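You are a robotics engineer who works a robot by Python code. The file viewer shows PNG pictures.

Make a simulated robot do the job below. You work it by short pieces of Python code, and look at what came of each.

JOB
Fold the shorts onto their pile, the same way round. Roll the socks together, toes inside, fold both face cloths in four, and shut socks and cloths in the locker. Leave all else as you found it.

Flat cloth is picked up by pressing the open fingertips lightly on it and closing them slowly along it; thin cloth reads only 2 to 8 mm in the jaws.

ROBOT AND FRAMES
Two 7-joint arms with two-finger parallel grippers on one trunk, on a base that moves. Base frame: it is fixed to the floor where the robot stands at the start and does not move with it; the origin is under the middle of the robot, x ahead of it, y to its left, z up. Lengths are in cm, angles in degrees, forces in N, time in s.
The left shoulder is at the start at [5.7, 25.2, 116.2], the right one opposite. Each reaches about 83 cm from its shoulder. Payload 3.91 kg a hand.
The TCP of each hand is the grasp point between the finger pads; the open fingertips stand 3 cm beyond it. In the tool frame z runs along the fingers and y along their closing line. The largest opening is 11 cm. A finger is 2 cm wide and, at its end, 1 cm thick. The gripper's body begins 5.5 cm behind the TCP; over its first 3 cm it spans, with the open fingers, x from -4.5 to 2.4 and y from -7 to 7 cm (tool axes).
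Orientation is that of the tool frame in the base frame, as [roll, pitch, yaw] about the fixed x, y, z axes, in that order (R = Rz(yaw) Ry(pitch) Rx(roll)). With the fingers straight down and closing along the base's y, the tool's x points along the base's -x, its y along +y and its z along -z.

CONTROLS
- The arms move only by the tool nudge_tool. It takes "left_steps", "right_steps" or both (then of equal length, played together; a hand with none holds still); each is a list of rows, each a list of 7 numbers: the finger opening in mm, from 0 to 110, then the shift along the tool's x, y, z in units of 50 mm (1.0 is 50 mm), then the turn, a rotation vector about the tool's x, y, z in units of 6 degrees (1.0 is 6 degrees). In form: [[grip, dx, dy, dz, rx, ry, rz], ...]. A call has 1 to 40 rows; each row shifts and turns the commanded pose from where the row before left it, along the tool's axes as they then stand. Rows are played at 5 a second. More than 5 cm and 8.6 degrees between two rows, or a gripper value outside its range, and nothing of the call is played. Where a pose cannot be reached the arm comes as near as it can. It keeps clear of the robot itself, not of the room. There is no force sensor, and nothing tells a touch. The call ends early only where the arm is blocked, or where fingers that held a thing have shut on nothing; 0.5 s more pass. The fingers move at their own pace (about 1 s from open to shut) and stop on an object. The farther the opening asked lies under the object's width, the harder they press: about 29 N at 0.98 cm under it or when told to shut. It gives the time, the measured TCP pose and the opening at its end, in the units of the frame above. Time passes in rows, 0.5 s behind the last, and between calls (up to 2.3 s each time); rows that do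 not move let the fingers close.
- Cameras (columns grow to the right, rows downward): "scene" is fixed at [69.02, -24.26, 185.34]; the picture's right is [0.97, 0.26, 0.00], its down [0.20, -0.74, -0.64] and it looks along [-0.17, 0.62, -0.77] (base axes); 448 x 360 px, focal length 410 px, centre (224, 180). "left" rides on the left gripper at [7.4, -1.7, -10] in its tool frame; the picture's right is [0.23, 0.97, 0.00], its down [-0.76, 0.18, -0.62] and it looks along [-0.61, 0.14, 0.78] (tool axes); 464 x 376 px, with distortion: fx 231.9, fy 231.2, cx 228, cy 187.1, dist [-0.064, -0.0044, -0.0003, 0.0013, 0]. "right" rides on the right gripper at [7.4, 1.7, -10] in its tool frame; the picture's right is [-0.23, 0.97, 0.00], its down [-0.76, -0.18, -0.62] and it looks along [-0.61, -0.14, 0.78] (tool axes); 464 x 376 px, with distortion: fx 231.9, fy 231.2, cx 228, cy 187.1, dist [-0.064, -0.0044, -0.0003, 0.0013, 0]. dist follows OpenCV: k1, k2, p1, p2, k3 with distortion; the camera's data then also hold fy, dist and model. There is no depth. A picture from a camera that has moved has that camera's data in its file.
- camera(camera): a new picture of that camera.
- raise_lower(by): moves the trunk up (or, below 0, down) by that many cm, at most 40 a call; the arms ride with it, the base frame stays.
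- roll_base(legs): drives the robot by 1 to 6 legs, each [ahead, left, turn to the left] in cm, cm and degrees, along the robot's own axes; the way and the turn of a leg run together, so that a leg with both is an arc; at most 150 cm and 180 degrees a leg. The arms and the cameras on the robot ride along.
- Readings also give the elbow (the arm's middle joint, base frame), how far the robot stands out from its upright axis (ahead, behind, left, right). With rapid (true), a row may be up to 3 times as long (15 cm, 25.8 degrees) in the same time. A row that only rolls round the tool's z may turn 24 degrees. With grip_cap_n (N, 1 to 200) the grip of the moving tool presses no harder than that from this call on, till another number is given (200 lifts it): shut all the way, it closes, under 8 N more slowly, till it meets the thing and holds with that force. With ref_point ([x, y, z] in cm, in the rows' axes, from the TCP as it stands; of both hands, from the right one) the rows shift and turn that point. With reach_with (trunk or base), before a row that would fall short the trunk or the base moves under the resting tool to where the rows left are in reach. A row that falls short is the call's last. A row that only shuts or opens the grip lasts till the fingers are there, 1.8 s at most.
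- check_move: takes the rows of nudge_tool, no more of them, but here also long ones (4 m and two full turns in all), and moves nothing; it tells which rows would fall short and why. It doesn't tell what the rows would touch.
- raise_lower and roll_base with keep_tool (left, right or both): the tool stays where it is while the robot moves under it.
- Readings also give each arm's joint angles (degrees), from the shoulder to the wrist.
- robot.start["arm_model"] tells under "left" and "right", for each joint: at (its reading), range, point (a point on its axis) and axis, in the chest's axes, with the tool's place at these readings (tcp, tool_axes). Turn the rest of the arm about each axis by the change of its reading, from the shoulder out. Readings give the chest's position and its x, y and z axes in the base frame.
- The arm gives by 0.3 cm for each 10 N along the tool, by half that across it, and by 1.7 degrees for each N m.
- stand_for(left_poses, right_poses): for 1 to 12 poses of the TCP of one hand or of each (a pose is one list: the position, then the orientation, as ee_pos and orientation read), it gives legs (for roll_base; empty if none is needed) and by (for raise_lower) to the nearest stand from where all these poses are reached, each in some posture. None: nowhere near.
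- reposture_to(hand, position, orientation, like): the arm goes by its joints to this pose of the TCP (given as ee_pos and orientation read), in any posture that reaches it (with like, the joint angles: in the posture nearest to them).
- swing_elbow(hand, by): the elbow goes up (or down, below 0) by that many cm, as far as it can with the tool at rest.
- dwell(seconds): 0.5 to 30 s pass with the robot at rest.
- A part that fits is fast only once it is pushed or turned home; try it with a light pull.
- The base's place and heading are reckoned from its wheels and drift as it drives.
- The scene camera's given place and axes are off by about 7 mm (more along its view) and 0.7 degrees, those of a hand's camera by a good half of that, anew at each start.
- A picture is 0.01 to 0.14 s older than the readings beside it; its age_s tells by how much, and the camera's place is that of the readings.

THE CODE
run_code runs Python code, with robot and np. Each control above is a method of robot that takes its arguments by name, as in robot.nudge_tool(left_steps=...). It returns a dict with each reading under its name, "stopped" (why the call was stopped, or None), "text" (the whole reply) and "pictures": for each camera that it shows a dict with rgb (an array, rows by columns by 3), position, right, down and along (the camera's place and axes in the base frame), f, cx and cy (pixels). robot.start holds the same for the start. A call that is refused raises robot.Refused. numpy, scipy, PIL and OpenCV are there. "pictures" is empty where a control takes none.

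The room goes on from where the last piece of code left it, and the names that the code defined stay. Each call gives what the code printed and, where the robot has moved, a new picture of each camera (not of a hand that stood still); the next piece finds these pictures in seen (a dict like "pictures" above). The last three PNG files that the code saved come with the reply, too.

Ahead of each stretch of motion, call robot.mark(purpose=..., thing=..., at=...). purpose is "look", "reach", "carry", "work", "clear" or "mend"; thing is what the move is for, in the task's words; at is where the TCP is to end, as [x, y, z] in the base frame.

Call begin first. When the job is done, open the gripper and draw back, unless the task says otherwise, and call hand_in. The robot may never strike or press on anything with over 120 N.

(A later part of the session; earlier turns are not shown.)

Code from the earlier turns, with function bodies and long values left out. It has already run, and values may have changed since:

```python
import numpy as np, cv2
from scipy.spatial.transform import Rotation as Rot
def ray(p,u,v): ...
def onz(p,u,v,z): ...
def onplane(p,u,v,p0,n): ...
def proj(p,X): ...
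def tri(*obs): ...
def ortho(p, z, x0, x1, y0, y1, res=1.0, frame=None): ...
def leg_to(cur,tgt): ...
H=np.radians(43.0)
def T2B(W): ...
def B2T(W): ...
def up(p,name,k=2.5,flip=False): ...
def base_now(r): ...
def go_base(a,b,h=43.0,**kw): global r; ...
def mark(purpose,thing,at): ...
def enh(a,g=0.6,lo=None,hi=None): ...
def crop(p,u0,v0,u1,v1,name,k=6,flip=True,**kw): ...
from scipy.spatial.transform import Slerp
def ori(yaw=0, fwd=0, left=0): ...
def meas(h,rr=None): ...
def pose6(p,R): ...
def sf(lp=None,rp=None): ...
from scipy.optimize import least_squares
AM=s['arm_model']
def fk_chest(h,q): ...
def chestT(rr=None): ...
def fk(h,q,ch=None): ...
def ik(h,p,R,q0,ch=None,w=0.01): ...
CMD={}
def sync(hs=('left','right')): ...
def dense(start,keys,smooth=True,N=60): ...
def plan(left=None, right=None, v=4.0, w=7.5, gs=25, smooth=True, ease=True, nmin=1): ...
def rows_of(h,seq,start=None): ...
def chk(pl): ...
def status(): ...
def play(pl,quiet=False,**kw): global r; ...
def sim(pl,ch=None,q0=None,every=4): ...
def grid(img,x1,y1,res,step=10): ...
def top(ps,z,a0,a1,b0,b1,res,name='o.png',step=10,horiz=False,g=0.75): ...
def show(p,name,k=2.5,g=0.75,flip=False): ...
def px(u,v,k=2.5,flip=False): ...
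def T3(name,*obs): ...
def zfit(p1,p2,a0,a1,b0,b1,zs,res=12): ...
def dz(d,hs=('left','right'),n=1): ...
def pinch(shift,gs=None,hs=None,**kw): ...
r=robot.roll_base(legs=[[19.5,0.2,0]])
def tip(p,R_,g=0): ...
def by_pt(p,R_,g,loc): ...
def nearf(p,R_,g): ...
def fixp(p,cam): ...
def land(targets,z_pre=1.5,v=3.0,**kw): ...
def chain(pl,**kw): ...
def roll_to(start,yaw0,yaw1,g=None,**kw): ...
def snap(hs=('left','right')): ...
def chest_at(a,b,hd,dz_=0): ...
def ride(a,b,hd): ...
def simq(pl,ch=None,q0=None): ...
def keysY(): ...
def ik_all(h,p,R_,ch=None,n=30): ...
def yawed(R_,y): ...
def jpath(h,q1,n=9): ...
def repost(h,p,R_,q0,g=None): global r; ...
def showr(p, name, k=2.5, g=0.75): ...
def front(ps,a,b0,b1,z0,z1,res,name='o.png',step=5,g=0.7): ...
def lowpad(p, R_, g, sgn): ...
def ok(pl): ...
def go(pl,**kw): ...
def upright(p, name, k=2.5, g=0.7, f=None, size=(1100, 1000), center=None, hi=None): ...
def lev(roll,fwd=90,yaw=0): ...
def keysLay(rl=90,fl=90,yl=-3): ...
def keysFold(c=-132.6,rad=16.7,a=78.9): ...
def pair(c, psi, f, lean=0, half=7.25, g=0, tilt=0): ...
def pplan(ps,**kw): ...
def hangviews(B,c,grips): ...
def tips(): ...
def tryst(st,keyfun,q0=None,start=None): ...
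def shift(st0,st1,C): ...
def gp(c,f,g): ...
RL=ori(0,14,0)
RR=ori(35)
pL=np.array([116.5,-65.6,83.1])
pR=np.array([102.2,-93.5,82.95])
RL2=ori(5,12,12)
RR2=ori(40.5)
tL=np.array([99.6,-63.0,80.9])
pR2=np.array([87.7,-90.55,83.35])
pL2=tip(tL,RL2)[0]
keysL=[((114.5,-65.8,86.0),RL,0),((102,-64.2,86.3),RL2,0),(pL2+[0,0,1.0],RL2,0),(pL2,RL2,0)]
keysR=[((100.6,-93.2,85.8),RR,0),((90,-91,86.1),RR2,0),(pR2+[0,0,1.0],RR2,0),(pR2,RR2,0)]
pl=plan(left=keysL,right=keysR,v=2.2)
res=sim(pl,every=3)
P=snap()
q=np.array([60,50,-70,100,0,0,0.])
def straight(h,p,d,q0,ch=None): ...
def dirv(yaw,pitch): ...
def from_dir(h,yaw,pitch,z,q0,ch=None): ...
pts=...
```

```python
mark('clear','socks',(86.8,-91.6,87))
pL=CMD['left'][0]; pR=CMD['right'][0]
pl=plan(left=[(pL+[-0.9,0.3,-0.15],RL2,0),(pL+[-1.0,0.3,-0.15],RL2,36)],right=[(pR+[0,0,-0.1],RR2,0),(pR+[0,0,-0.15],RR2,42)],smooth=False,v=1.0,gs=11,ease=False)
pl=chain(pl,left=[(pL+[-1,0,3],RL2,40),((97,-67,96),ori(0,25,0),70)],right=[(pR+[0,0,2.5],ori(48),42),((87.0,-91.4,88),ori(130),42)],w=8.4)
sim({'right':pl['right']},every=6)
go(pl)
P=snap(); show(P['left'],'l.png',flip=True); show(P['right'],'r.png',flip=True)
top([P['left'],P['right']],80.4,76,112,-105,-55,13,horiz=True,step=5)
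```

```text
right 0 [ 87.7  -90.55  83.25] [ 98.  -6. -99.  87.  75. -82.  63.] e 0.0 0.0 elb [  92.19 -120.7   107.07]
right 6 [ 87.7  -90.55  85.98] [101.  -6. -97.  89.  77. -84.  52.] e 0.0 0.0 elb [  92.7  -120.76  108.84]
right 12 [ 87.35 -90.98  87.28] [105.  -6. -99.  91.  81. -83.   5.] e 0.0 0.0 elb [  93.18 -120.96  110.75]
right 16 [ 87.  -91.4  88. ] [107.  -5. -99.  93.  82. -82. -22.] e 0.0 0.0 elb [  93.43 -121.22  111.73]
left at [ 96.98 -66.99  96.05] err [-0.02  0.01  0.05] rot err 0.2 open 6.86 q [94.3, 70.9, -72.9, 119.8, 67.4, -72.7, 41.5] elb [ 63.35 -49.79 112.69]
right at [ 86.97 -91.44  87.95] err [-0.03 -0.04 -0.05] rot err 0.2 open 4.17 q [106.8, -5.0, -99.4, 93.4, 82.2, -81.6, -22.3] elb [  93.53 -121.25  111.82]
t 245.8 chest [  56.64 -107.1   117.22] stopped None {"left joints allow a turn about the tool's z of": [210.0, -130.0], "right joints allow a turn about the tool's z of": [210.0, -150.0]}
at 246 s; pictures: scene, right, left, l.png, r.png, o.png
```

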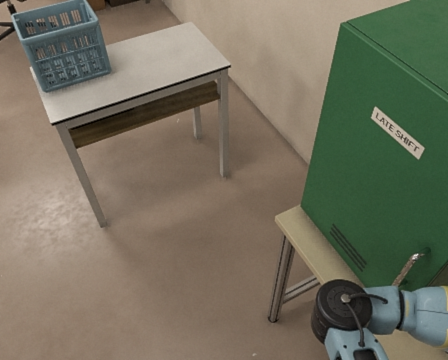

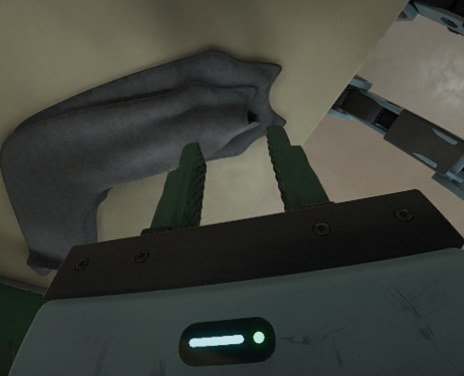

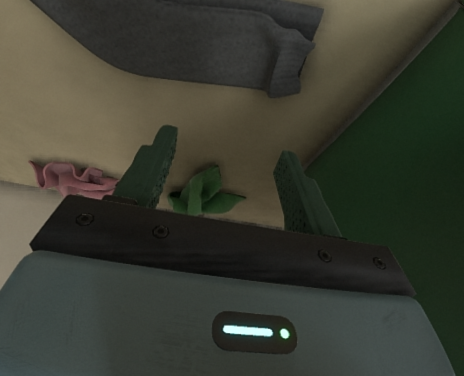

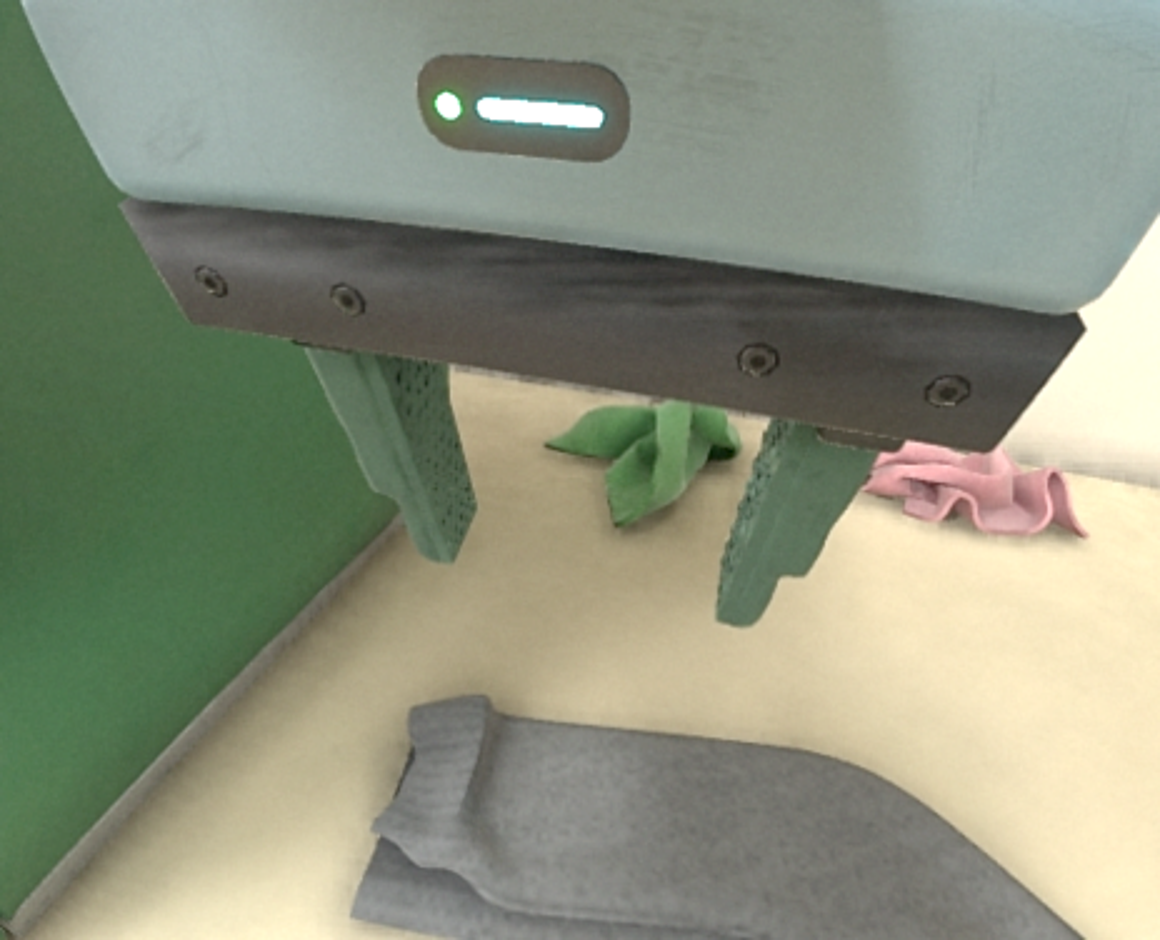

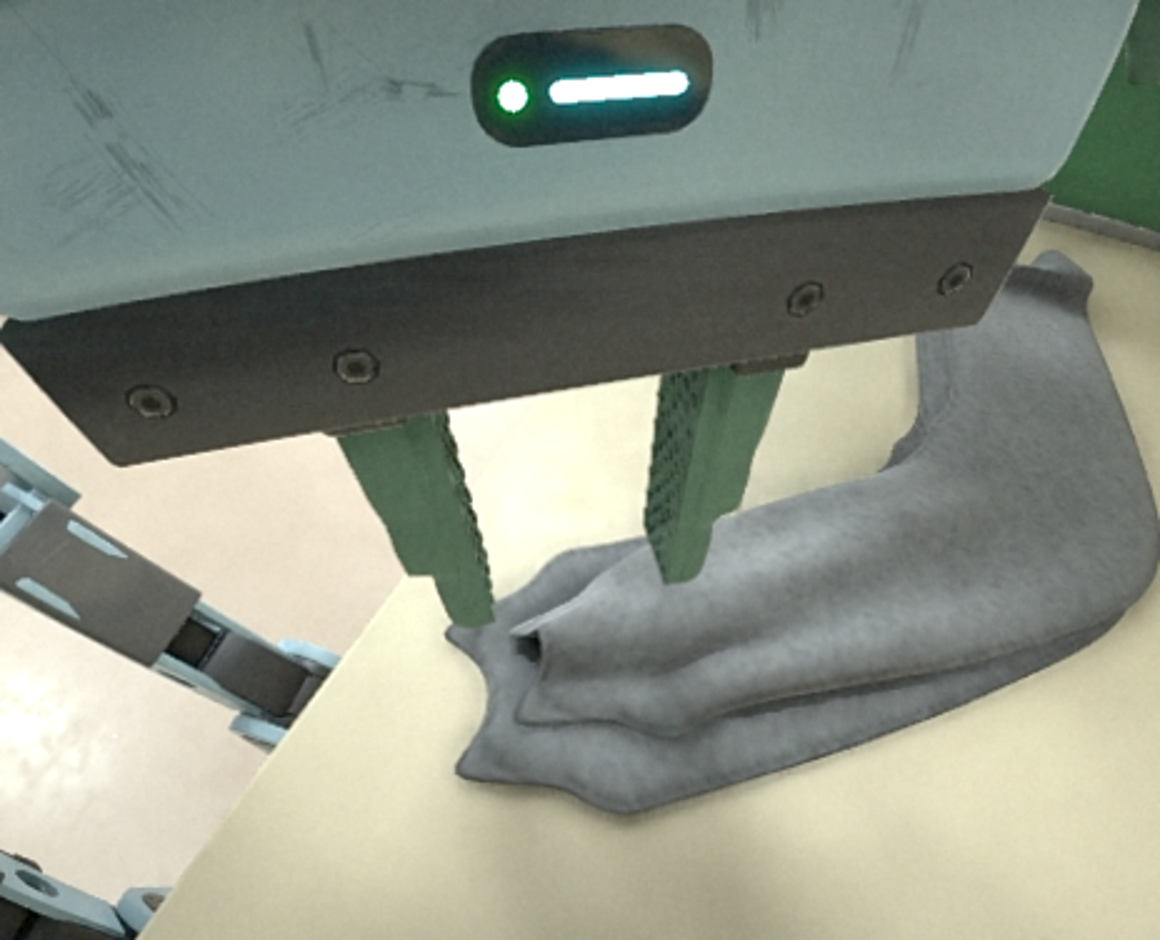

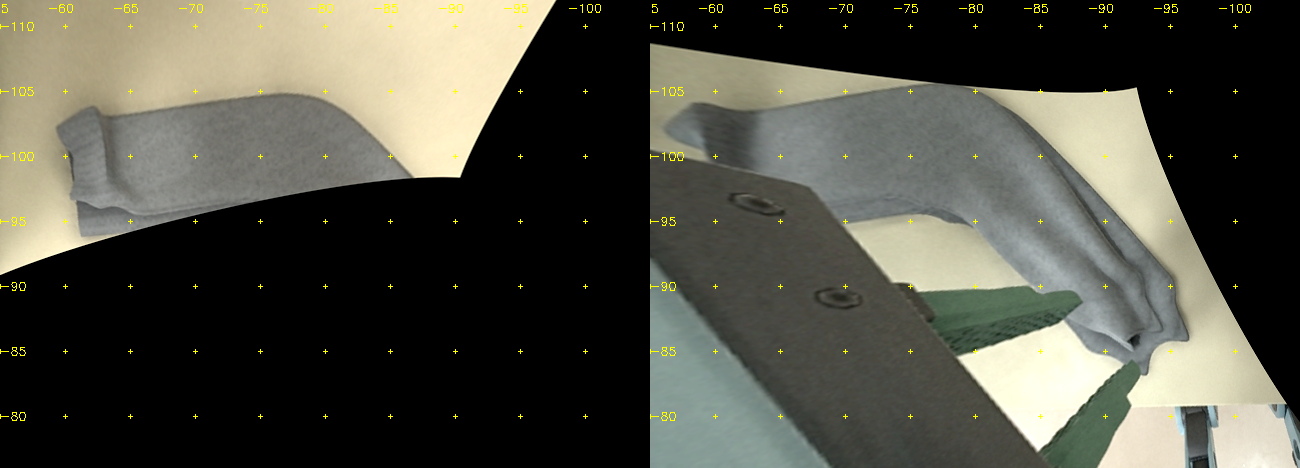

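```python
u=dirv(40,0)
RP=ori(130,1.9,1.6); pP=np.array([87.5,-91.3,82.98])
mark('reach','socks',pP)
go(land({'right':(pP,RP,44)}))
P=snap(('right',)); show(P['right'],'l.png',flip=True)
pinch({'right':u*1.9+[0,0,0.0]})
P=snap(); show(P['right'],'r.png',flip=True)
```

```text
left at [ 96.97 -66.98  96.03] err [-0.03  0.02  0.03] rot err 0.2 open 6.86 q [94.5, 71.0, -72.8, 119.8, 67.4, -72.8, 41.5] elb [ 63.37 -49.79 112.6 ]
right at [ 87.46 -91.25  83.26] err [-0.04  0.05  0.28] rot err 0.3 open 4.45 q [103.6, -5.3, -104.2, 91.5, 76.5, -76.0, -21.8] elb [  93.16 -121.2   109.6 ]
t 247.3 chest [  56.66 -107.11  117.12] stopped None {"right joints allow a turn about the tool's z of": [220.0, -150.0]}
left at [ 96.92 -66.99  96.06] err [-0.08  0.01  0.06] rot err 0.2 open 6.86 q [94.5, 71.0, -72.8, 119.9, 67.5, -72.9, 41.5] elb [ 63.37 -49.79 112.6 ]
right at [ 88.88 -90.04  83.28] err [-0.08  0.03  0.3 ] rot err 0.2 open 0.5 q [103.3, -7.0, -103.5, 86.3, 77.7, -76.2, -25.4] elb [  92.81 -120.29  109.5 ]
t 249.4 chest [  56.64 -107.12  117.12] stopped None {"right joints allow a turn about the tool's z of": [220.0, -140.0]}
at 249 s; pictures: scene, right, l.png, r.png
```

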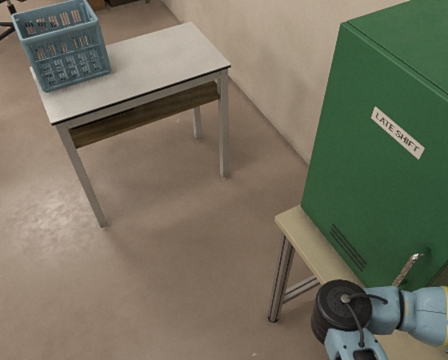

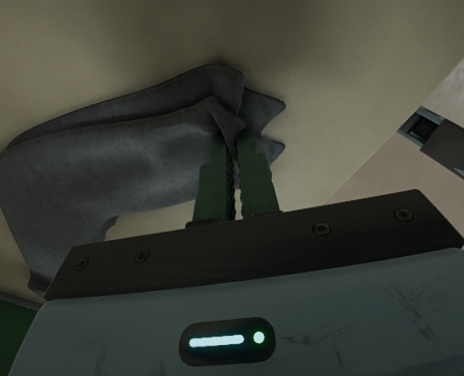

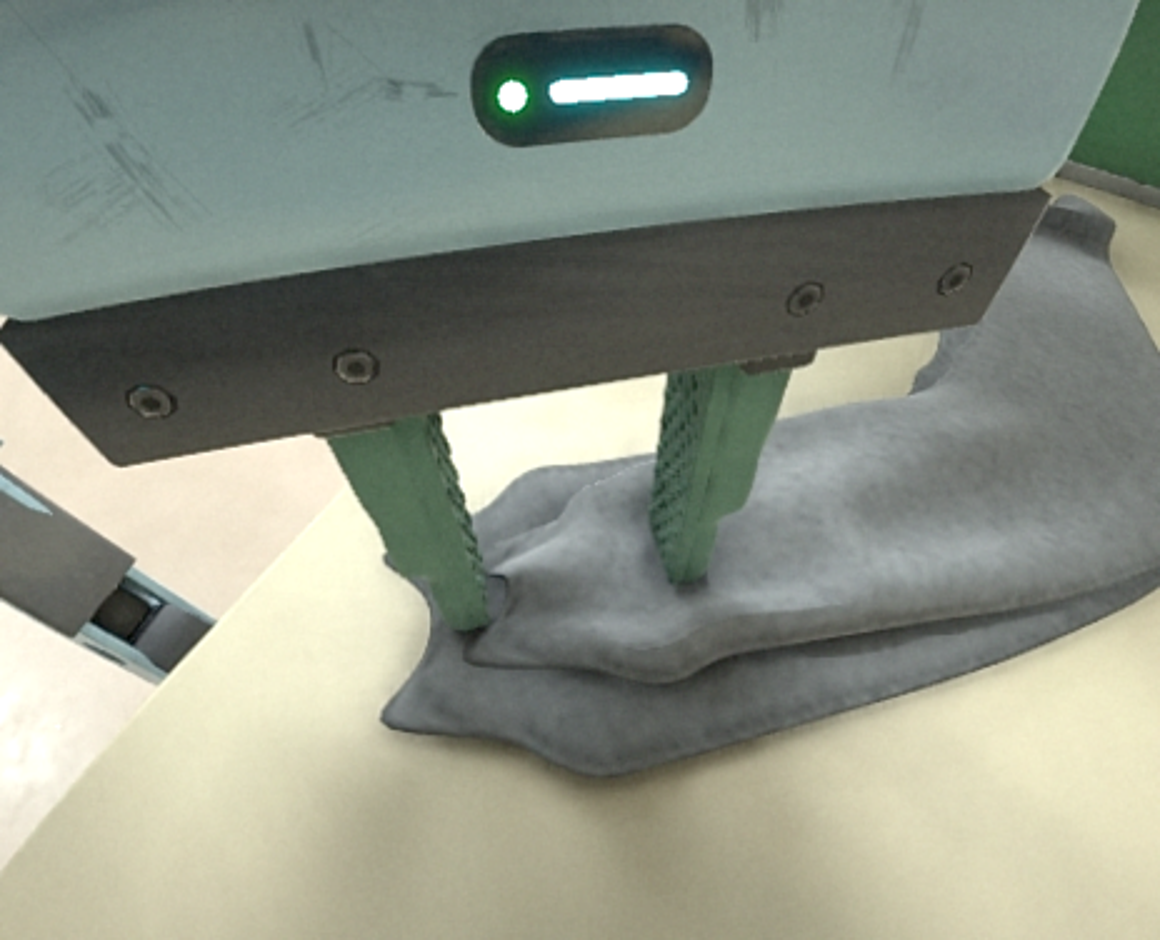

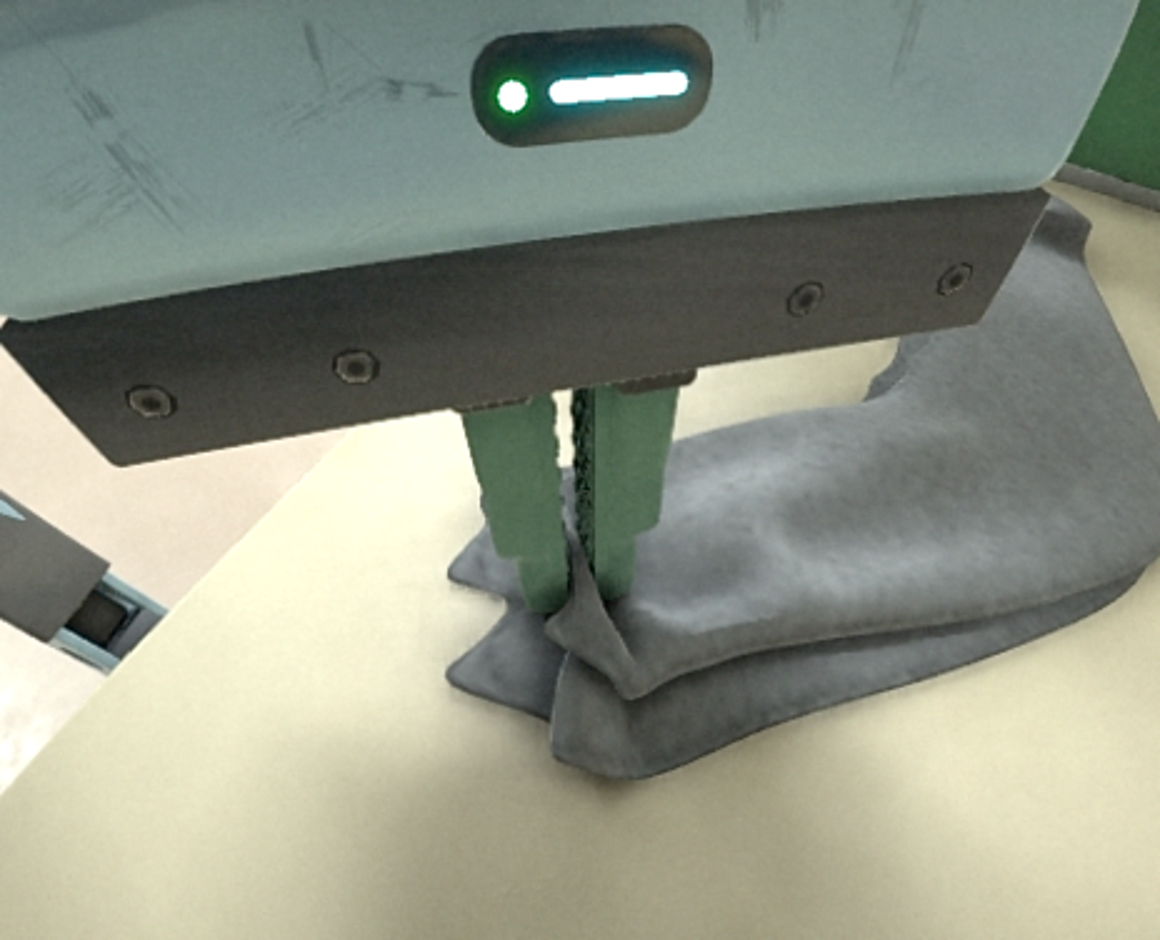

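```python
mark('carry','socks',(101,-95,116))
pP=CMD['right'][0]
pl=plan(right=[(pP+[0.2,0.1,2],RP,0),(pP+[3,1,10],ori(128,9,6),0)],v=2.5)
go(pl)
P=snap(); show(P['right'],'r.png',flip=True)
```

```text
left at [ 96.95 -66.97  96.04] err [-0.05  0.03  0.04] rot err 0.2 open 6.86 q [94.3, 71.0, -72.9, 119.8, 67.3, -72.7, 41.5] elb [ 63.37 -49.8  112.7 ]
right at [ 91.89 -89.01  93.  ] err [-0.07  0.07  0.02] rot err 0.3 open 0.48 q [112.7, -5.0, -96.7, 91.2, 78.2, -80.3, -21.8] elb [  93.74 -121.18  115.3 ]
t 251.0 chest [  56.64 -107.11  117.24] stopped None {"right joints allow a turn about the tool's z of": [210.0, -150.0]}
at 251 s; pictures: scene, right, r.png
```

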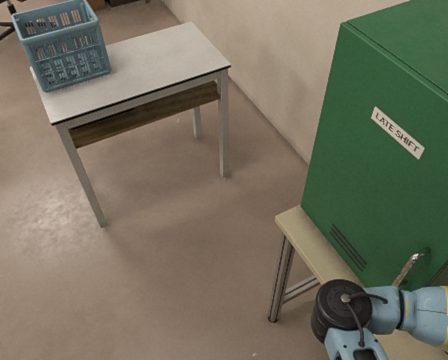

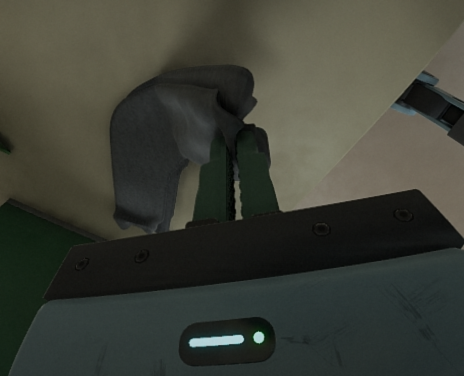

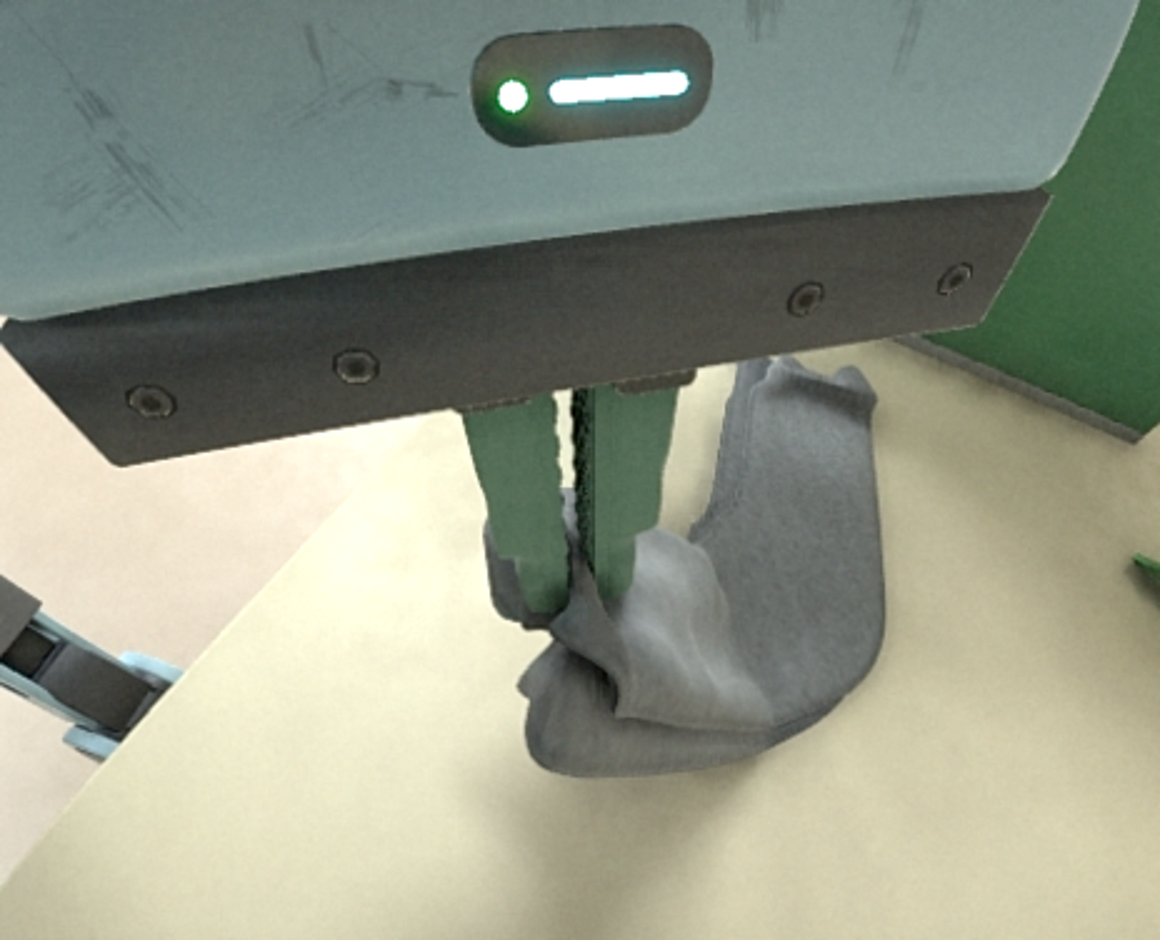

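```python
qM,pM,RmM,ptsM=straight('left',np.array([100,-92,111.]),dirv(-55,-5),np.array([88,59,-81,102.]))
dM=RmM[:,2]; print(np.round(qM),pM,dM,'elb',ptsM[3])
qS=qM.copy(); qS[4]=150; qS[6]=150
pS,RmS,_=fk('left',qS); print('start x',RmS[:,0],'tilt from up',np.degrees(np.arccos(RmS[2,0])))
# right: fingers along -x of the left, camera on the far side
zr=-RmS[:,0]; xr=dM; RH=Rot.from_matrix(np.c_[xr,np.cross(zr,xr),zr])
tipH=pM+RmS[:,0]*1.8+dM*1.8
hang=tip(tipH+dM*7.5,RH); ins=tip(tipH,RH)
print(hang[0],ins[0],RH.as_matrix().round(2))
pl=plan(right=[((97,-92,104),ori(126,22,14),0),hang,ins],smooth=False)
chk(pl); sim(pl,every=2)
jpath('left',qS)
```

```text
[112.  59. -95. 124.   0.   0.   0.] [100.03 -91.95 111.  ] [ 0.55 -0.83 -0.09] elb [ 70.22 -52.29 115.46]
start x [0.51 0.25 0.82] tilt from up 34.86195064495491
[107.6  -98.45 114.15] [103.47 -92.22 114.78] [[ 0.55 -0.66 -0.51]
 [-0.83 -0.49 -0.25]
 [-0.09  0.57 -0.82]]
15 rows: right hand would fall short: row 11, 12, 13, 14, 15 (row 11: the arm would meet the robot's body; short by 1.1 cm and 4.0 degrees; no clear posture reaches the last pose from here; it does with the base 7.1 cm ahead and 7.1 to the left; with reach_with the robot looks for a place from which the rows are in reach)
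right 0 [ 92.71 -89.52  94.64] [146. 121.  25. 142.  90. -83.  16.] e 1.3 3.5 elb [ 112.19 -110.49  119.25]
right 2 [ 95.74 -91.27 101.26] [161. 121.  26. 142.  96. -93.  11.] e 2.0 5.5 elb [ 111.83 -114.99  121.2 ]
right 4 [ 98.43 -92.87 105.37] [ 168.  108.   34.  142.   99. -108.    5.] e 0.4 1.1 elb [ 113.04 -118.07  114.59]
right 6 [100.88 -94.36 107.71] [ 168.  105.   37.  131.  110. -113.   -2.] e 1.3 0.4 elb [ 113.14 -118.29  113.16]
right 8 [103.32 -95.85 110.05] [ 168.  109.   33.  118.  121. -113.   -9.] e 3.6 0.8 elb [ 112.93 -117.97  115.53]
right 10 [105.77 -97.34 112.39] [ 168.  120.   21.  102.  134. -113.  -21.] e 5.8 3.5 elb [ 111.86 -117.12  120.72]
right 12 [106.56 -96.89 114.31] [ 168.  145.  -11.   89.  157. -112.  -54.] e 3.2 7.8 elb [ 105.85 -115.02  132.11]
right 14 [103.47 -92.22 114.78] [ 168.  145.   -3.   93.  159. -106.  -45.] e 1.3 3.2 elb [ 105.62 -114.91  132.4 ]
  0.00 [  12.37 -148.58  119.08] z-axis [ 0.01 -0.86  0.51] elb [  -0.37 -110.07  126.67] wr [  12.26 -132.26  109.33]
  0.12 [  17.99 -148.89  117.86] z-axis [ 0.24 -0.85  0.46] elb [  -0.3  -110.77  126.03] wr [  13.42 -132.65  109.12]
  0.25 [  23.1  -148.38  116.07] z-axis [ 0.45 -0.81  0.38] elb [  -0.21 -111.43  125.33] wr [  14.58 -132.98  108.91]
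  0.38 [  27.44 -147.35  113.78] z-axis [ 0.62 -0.74  0.27] elb [  -0.1  -112.05  124.58] wr [  15.73 -133.26  108.71]
  0.50 [  30.83 -146.13  111.12] z-axis [ 0.73 -0.66  0.14] elb [   0.02 -112.62  123.78] wr [  16.87 -133.5   108.52]
  0.62 [  33.22 -145.05  108.28] z-axis [ 0.8 -0.6 -0. ] elb [   0.16 -113.14  122.94] wr [  17.99 -133.69  108.36]
  0.75 [  34.65 -144.39  105.48] z-axis [ 0.82 -0.55 -0.14] elb [   0.31 -113.62  122.05] wr [  19.08 -133.84  108.22]
  0.88 [  35.23 -144.32  102.99] z-axis [ 0.79 -0.55 -0.27] elb [   0.49 -114.04  121.13] wr [  20.15 -133.95  108.1 ]
  1.00 [  35.11 -144.9   101.05] z-axis [ 0.73 -0.57 -0.37] elb [   0.68 -114.41  120.18] wr [  21.17 -134.02  108.02]
at 251 s; pictures: scene
```

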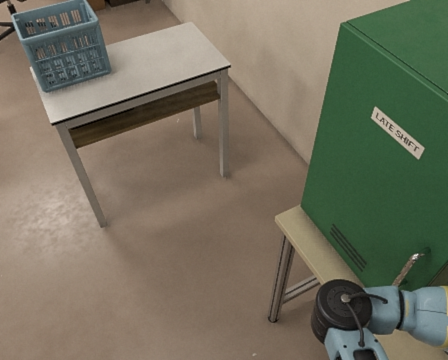

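```python
RH=Rot.from_euler('z',H)
status()
qS=qM.copy(); qS[4]=-157; qS[6]=-165
pS,RmS,_=fk('left',qS); print('start x',RmS[:,0],'tilt from down',np.degrees(np.arccos(-RmS[2,0])))
zr=RmS[:,0]; xr=dM; RHG=Rot.from_matrix(np.c_[xr,np.cross(zr,xr),zr])
tipH=pM-RmS[:,0]*1.8+dM*1.8
hang=tip(tipH+dM*7.5,RHG); ins=tip(tipH,RHG)
print(hang[0],ins[0],RHG.as_matrix().round(2))
pl=plan(right=[((97,-92,104),ori(126,22,14),0),hang,ins],smooth=False)
chk(pl); sim(pl,every=2)
jpath('left',qS)
```

```text
left at [ 96.95 -66.97  96.04] err [-0.05  0.03  0.04] rot err 0.2 open 6.86 q [94.3, 71.0, -72.9, 119.8, 67.3, -72.7, 41.5] elb [ 63.37 -49.8  112.7 ]
right at [ 91.89 -89.01  93.  ] err [-0.07  0.07  0.02] rot err 0.3 open 0.48 q [112.7, -5.0, -96.7, 91.2, 78.2, -80.3, -21.8] elb [  93.74 -121.18  115.3 ]
t 251.0 chest [  56.64 -107.11  117.24] stopped None {"right joints allow a turn about the tool's z of": [210.0, -150.0]}
start x [ 0.58  0.45 -0.67] tilt from down 47.631272022721035
[ 102.34 -101.86  113.44] [ 98.22 -95.63 114.08] [[ 0.55 -0.6   0.58]
 [-0.83 -0.32  0.45]
 [-0.09 -0.73 -0.67]]
10 rows: every row is in reach
right 0 [ 92.73 -89.53  94.68] [114.  -3. -96.  93.  77. -80. -21.] e 0.0 0.0 elb [  94.11 -122.22  116.3 ]
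right 2 [ 95.85 -91.33 101.48] [121.   3. -92. 100.  74. -81. -19.] e 0.0 0.0 elb [  94.74 -125.71  120.17]
right 4 [ 98.77 -95.26 107.12] [124.  13. -89. 109.  69. -79. -17.] e 0.0 0.0 elb [  94.97 -131.78  122.4 ]
right 6 [ 101.57 -100.43  112.08] [126.  26. -85. 118.  63. -74. -17.] e 0.0 0.0 elb [  94.02 -139.17  122.97]
right 8 [ 99.28 -97.22 113.92] [127.  20. -84. 118.  61. -77. -10.] e 0.0 0.0 elb [  94.33 -136.01  124.15]
right 9 [ 98.22 -95.63 114.08] [128.  17. -84. 117.  61. -78.  -8.] e 0.0 0.0 elb [  94.42 -134.17  124.55]
  0.00 [ 96.93 -66.98  96.05] z-axis [ 0.42  0.   -0.91] elb [ 63.28 -49.81 112.67] wr [ 88.9  -67.01 113.28]
  0.12 [103.56 -65.1  101.18] z-axis [ 0.76  0.16 -0.63] elb [ 64.19 -50.05 112.8 ] wr [ 89.14 -68.23 113.15]
  0.25 [107.55 -66.45 108.51] z-axis [ 0.96  0.16 -0.24] elb [ 65.1  -50.31 113.  ] wr [ 89.33 -69.43 113.03]
  0.38 [108.32 -70.98 115.45] z-axis [ 0.99 -0.02  0.13] elb [ 66.   -50.6  113.25] wr [ 89.48 -70.62 112.93]
  0.50 [106.39 -77.43 119.72] z-axis [ 0.88 -0.3   0.36] elb [ 66.89 -50.9  113.58] wr [ 89.58 -71.79 112.85]
  0.62 [103.18 -83.96 120.32] z-axis [ 0.71 -0.58  0.4 ] elb [ 67.75 -51.21 113.96] wr [ 89.65 -72.94 112.78]
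  0.75 [100.38 -88.9  117.79] z-axis [ 0.56 -0.78  0.27] elb [ 68.6  -51.55 114.4 ] wr [ 89.67 -74.05 112.72]
  0.88 [ 99.26 -91.47 113.94] z-axis [ 0.51 -0.86  0.07] elb [ 69.42 -51.91 114.9 ] wr [ 89.65 -75.12 112.66]
  1.00 [100.04 -91.94 110.99] z-axis [ 0.55 -0.83 -0.09] elb [ 70.22 -52.29 115.46] wr [ 89.59 -76.14 112.61]
at 251 s; pictures: scene
```

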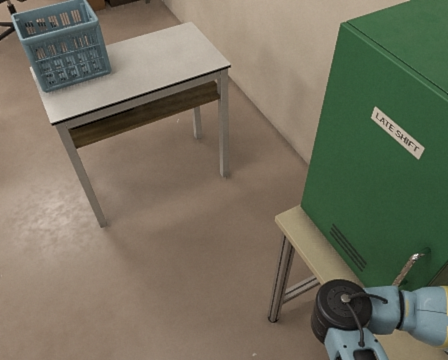

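```python
hang=tip(tipH+dM*9.5,RHG)
qI=qM.copy(); qI[4]=60; qI[5]=-28; qI[6]=-20; qI[3]-=2
pI,RmI,_=fk('left',qI); print(pI,RmI[:,2])
pl=plan(left=[((98,-73,100),Slerp([0,1],Rot.concatenate([CMD['left'][1],Rot.from_matrix(RmI)]))(0.45),80),(pI,Rot.from_matrix(RmI),84)],right=[((97.5,-93,104),ori(126,22,14),0),hang],v=2.6,w=8)
sim(pl,every=3)
go(pl)
jpath('left',qS)
P=snap(); show(P['right'],'r.png',flip=True); upright(P['left'],'l.png',center=(104,-99,100),f=600)
```

```text
[102.84 -86.25 103.06] [ 0.65 -0.57 -0.5 ]
left 0 [ 97.05 -67.52  96.43] [ 94.  71. -73. 121.  66. -71.  40.] e 0.0 0.0 elb [ 63.11 -49.76 112.73]
left 3 [ 97.55 -70.8   98.88] [ 94.  73. -73. 127.  61. -62.  26.] e 0.0 0.0 elb [ 62.1  -49.48 113.09]
left 6 [ 98.51 -75.07 100.75] [ 94.  72. -73. 129.  58. -51.  10.] e 0.0 0.0 elb [ 62.54 -49.61 112.86]
left 9 [100.54 -81.03 102.49] [ 95.  66. -75. 128.  58. -43.  -7.] e 0.0 0.0 elb [ 65.88 -50.7  112.05]
left 12 [102.84 -86.25 103.06] [ 98.  59. -78. 122.  62. -35. -27.] e 0.0 0.0 elb [ 69.82 -52.48 111.49]
right 0 [ 92.47 -89.25  94.09] [114.  -4. -96.  92.  78. -80. -22.] e 0.0 0.0 elb [  93.97 -121.78  115.92]
right 3 [ 95.58 -91.19 100.45] [120.   2. -92.  99.  75. -81. -20.] e 0.0 0.0 elb [  94.72 -125.3   119.6 ]
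right 6 [ 98.52 -94.18 105.75] [124.  10. -90. 105.  72. -80. -19.] e 0.0 0.0 elb [  94.99 -130.02  122.03]
right 9 [101.26 -98.69 110.19] [125.  22. -87. 114.  67. -76. -19.] e 0.0 0.0 elb [  94.52 -136.6   122.87]
right 12 [ 103.44 -103.52  113.27] [125.  33. -84. 120.  62. -71. -19.] e 0.0 0.0 elb [  93.04 -142.81  122.52]
left at [102.78 -86.22 103.15] err [-0.06  0.03  0.09] rot err 0.2 open 8.26 q [96.7, 58.7, -76.3, 122.2, 62.3, -35.8, -27.5] elb [ 69.76 -52.47 111.09]
right at [ 103.38 -103.45  113.28] err [-0.07  0.06  0.01] rot err 0.1 open 0.45 q [126.0, 32.5, -84.8, 119.9, 62.6, -71.2, -19.2] elb [  93.   -142.78  122.7 ]
t 254.3 chest [  56.68 -107.04  117.15] stopped None {"left joints allow a turn about the tool's z of": [250.0, -260.0], "right joints allow a turn about the tool's z of": [230.0, -170.0]}
  0.00 [102.77 -86.24 103.15] z-axis [ 0.66 -0.57 -0.5 ] elb [ 69.81 -52.44 111.08] wr [ 90.32 -75.45 112.62]
  0.12 [105.78 -84.82 106.67] z-axis [ 0.82 -0.48 -0.31] elb [ 69.93 -52.41 111.6 ] wr [ 90.24 -75.62 112.62]
  0.25 [106.76 -84.88 110.87] z-axis [ 0.87 -0.48 -0.09] elb [ 70.03 -52.38 112.13] wr [ 90.17 -75.77 112.6 ]
  0.38 [105.9  -86.28 114.37] z-axis [ 0.83 -0.55  0.09] elb [ 70.11 -52.35 112.67] wr [ 90.08 -75.88 112.59]
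  0.50 [103.89 -88.42 116.21] z-axis [ 0.73 -0.66  0.19] elb [ 70.18 -52.32 113.2 ] wr [ 90.   -75.97 112.56]
  0.62 [101.67 -90.53 116.12] z-axis [ 0.62 -0.76  0.19] elb [ 70.22 -52.3  113.73] wr [ 89.91 -76.04 112.54]
  0.75 [100.07 -91.95 114.55] z-axis [ 0.54 -0.84  0.11] elb [ 70.25 -52.27 114.27] wr [ 89.82 -76.07 112.51]
  0.88 [ 99.55 -92.35 112.44] z-axis [ 0.52 -0.86 -0.  ] elb [ 70.26 -52.24 114.8 ] wr [ 89.72 -76.08 112.48]
  1.00 [100.07 -91.87 110.83] z-axis [ 0.55 -0.83 -0.09] elb [ 70.25 -52.21 115.33] wr [ 89.62 -76.07 112.46]
at 255 s; pictures: scene, right, left, r.png, l.png
```

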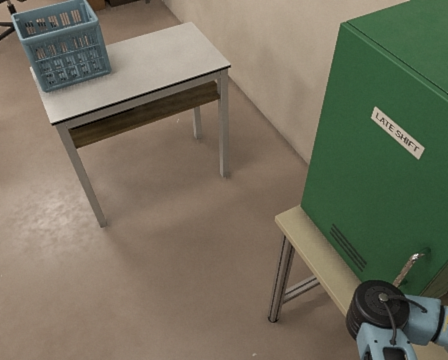

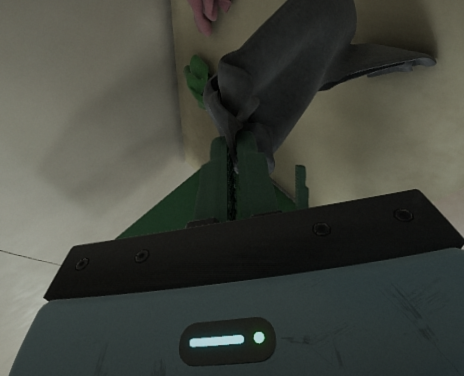

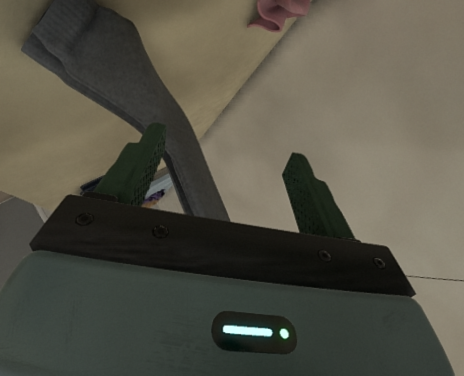

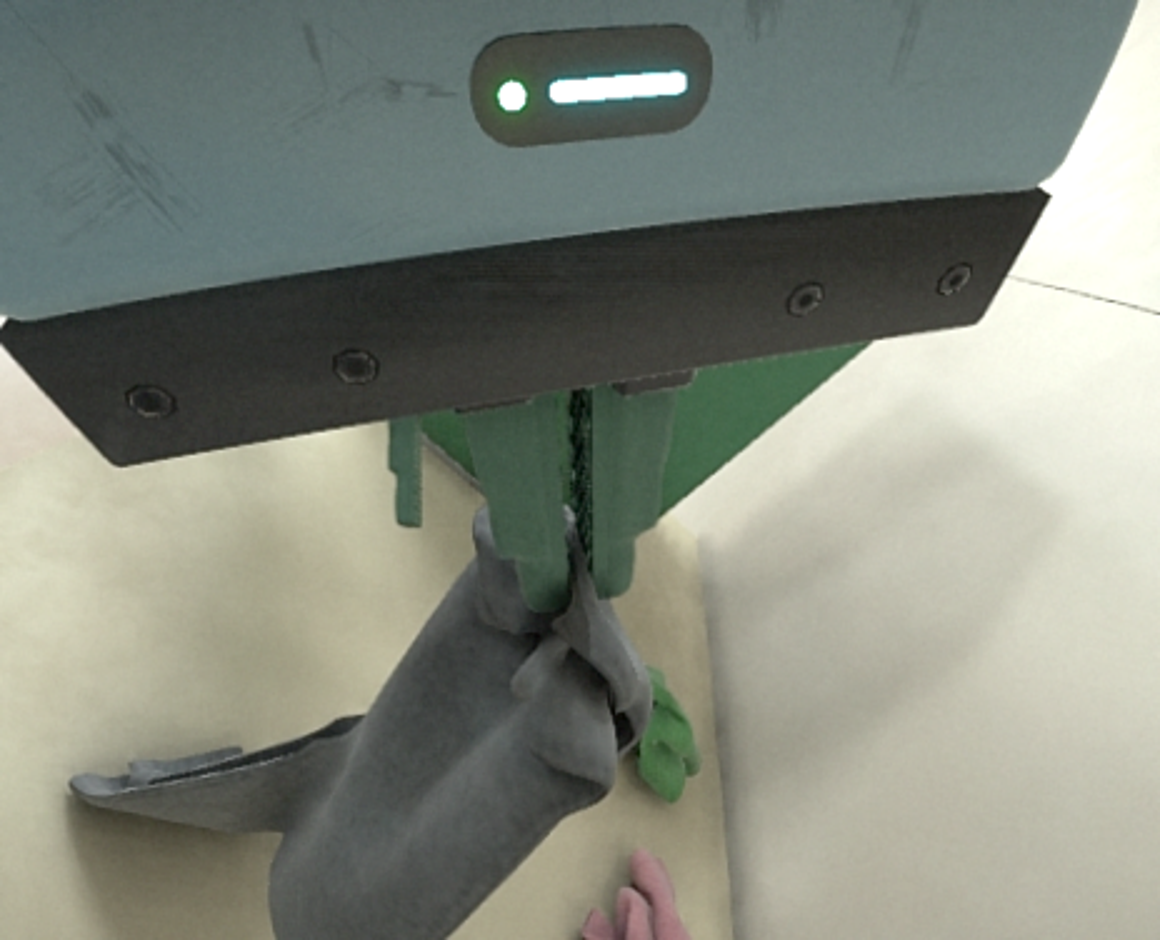

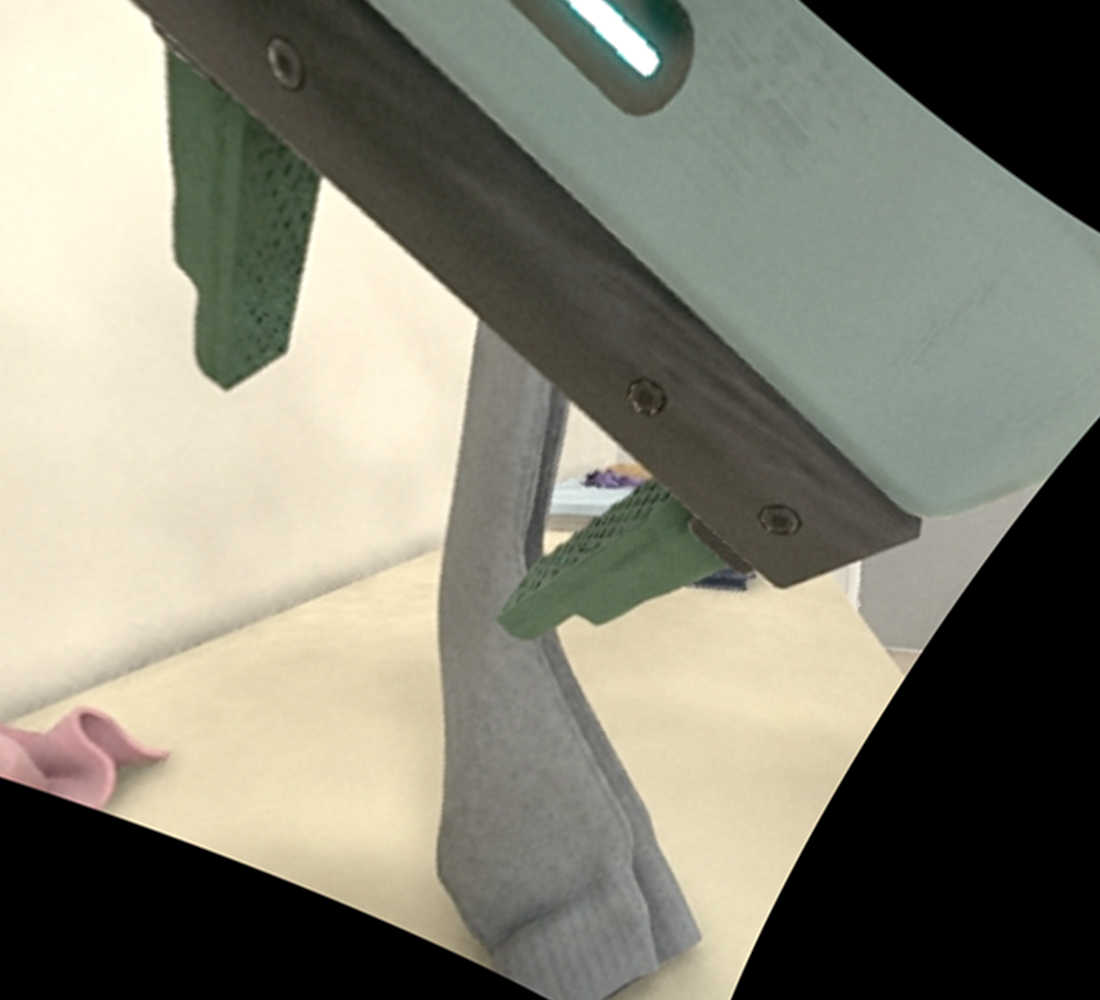

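```python
def repq(h,q):
    global r
    p,Rm,_=fk(h,np.array(q,float)); R_=Rot.from_matrix(Rm); P6=pose6(p,R_)
    r=robot.reposture_to(hand=h,position=P6[:3],orientation=P6[3:],like=[float(x) for x in q])
    CMD[h]=(p,R_,CMD[h][2]); print('stopped',r['stopped'])
mark('reach','socks',pM)
repq('left',qS); status()
P=snap(); show(P['right'],'r.png',flip=True); upright(P['left'],'l.png',center=(104,-99,108),f=600)
```

```text
stopped None
left at [100.06 -91.79 110.82] err [-0.01  0.08 -0.01] rot err 0.3 open 8.26 q [113.0, 59.4, -95.9, 123.8, -149.8, -0.5, -171.8] elb [ 70.17 -52.17 115.6 ]
right at [ 103.39 -103.47  113.26] err [-0.05  0.05 -0.01] rot err 0.2 open 0.45 q [126.0, 32.5, -84.8, 119.8, 62.7, -71.3, -19.2] elb [  93.06 -142.71  122.72]
t 261.4 chest [  56.69 -107.08  117.14] stopped None {}
at 261 s; pictures: scene, left, r.png, l.png
```

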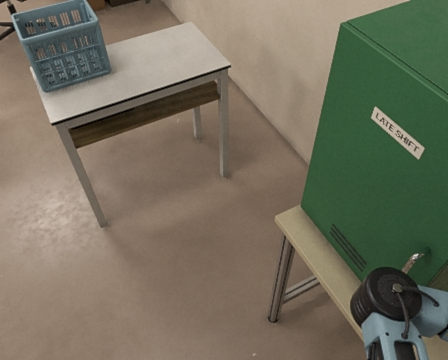

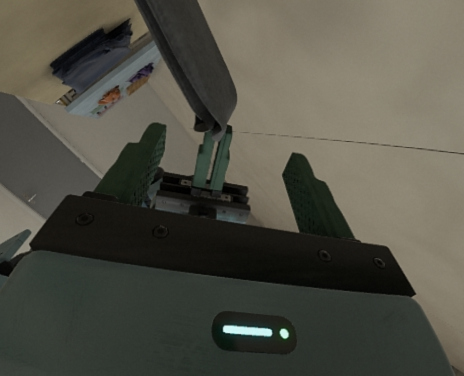

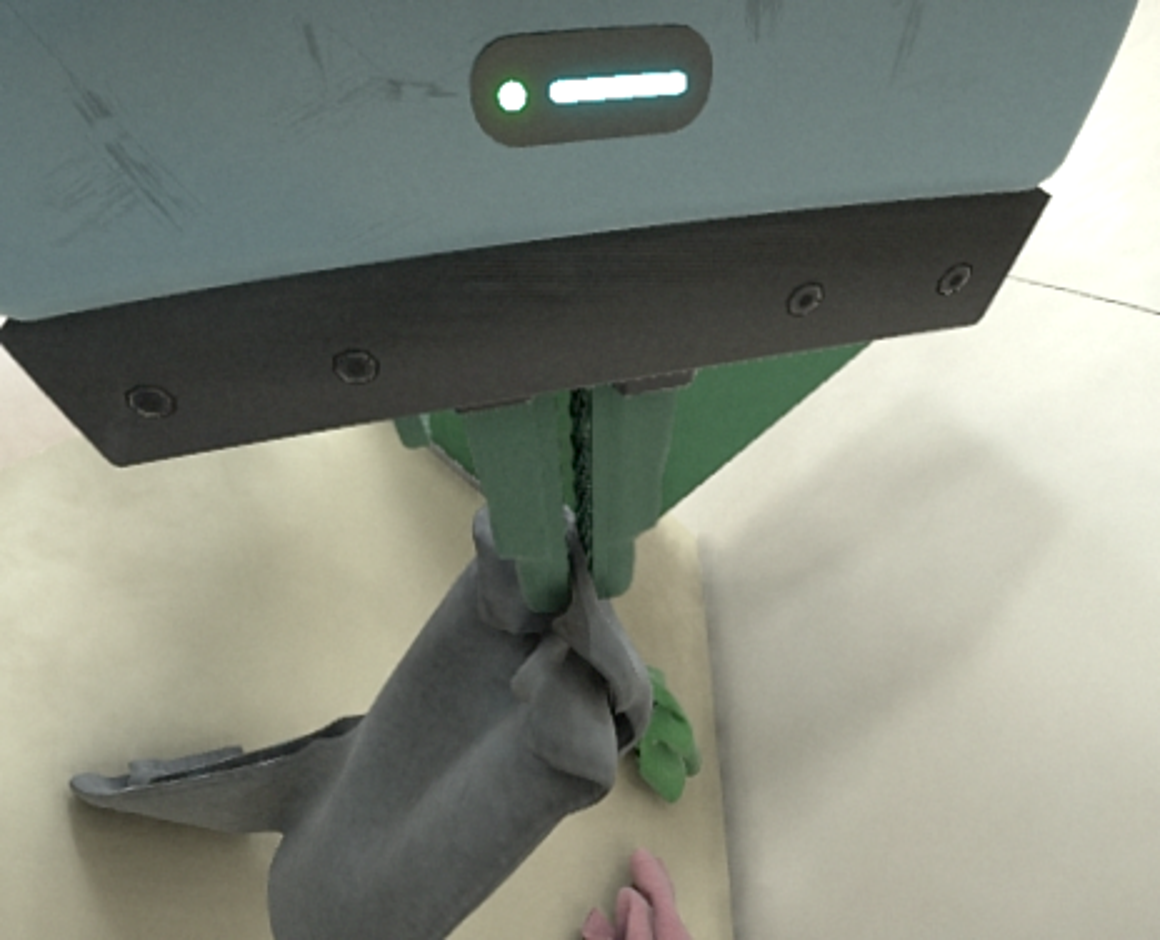

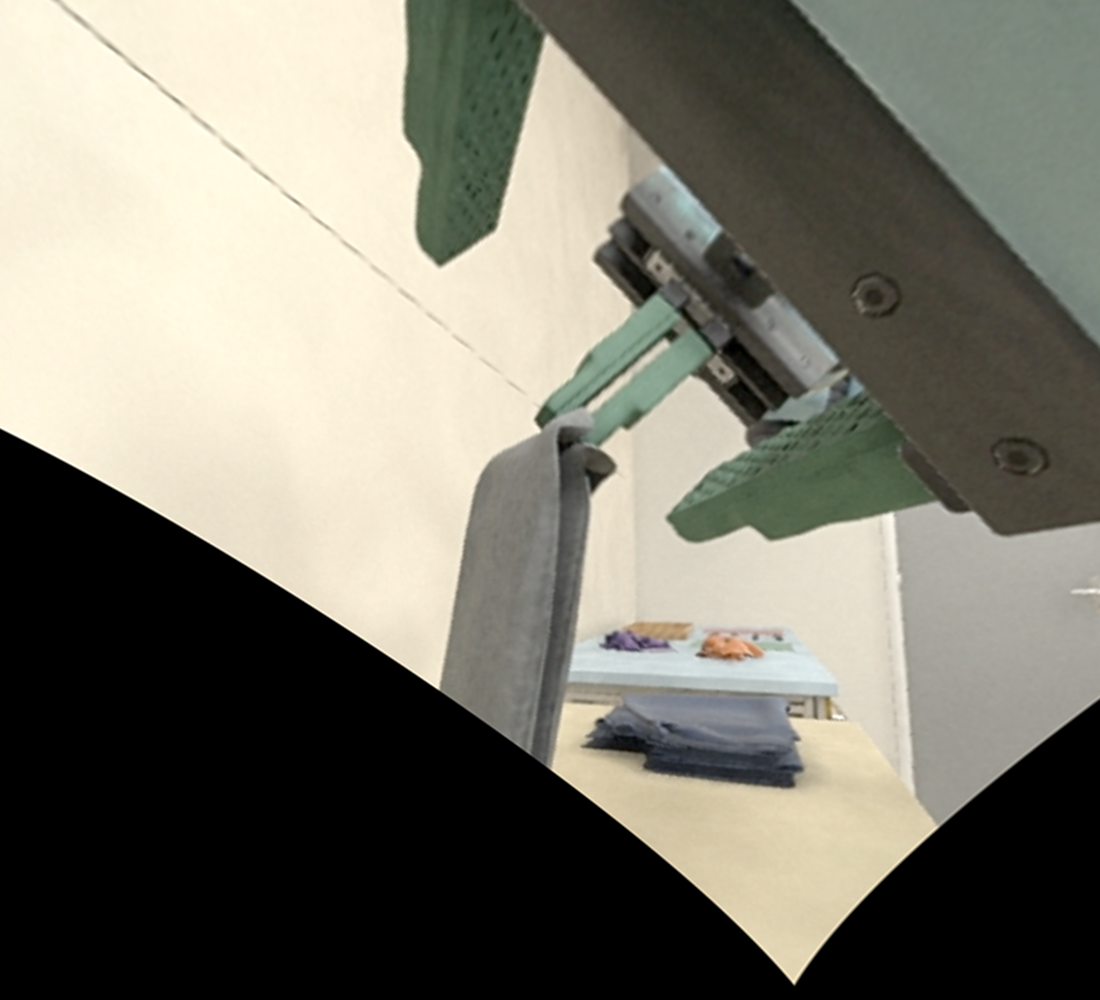

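```python
sync(('left',))
pM,RM=CMD['left'][0],CMD['left'][1]; X,Y,Z=RM.as_matrix().T
print(X,Y,Z)
Yu=Y*np.sign(Y[2])
def rtip(x,y,z,g=0): return tip(pM+X*x+Yu*y+Z*z,RHG,g)
mark('carry','socks',rtip(-1.8,0,1)[0])
pl=plan(right=[rtip(-3.5,3.0,8),rtip(-3.2,3.0,2.5),rtip(-1.9,2.0,1.0)],v=1.6)
go(pl)
P=snap(); show(P['right'],'r.png',flip=True); upright(P['left'],'l.png',center=pM+Z*1-[0,0,2],f=600)
```

```text
[ 0.58  0.45 -0.68] [0.6  0.32 0.73] [ 0.55 -0.83 -0.09]
left at [100.05 -91.78 110.8 ] err [-0.01  0.01 -0.02] rot err 0.1 open 8.26 q [112.8, 59.4, -95.8, 123.8, -149.7, -0.5, -171.8] elb [ 70.17 -52.17 115.6 ]
right at [ 98.93 -94.18 115.46] err [-0.04  0.03 -0.04] rot err 0.1 open 0.45 q [129.9, 15.1, -84.0, 112.7, 62.8, -77.1, -10.0] elb [  94.2  -132.84  125.6 ]
t 263.5 chest [  56.68 -107.07  117.19] stopped None {"right joints allow a turn about the tool's z of": [220.0, -170.0]}
at 265 s; pictures: scene, right, r.png, l.png
```

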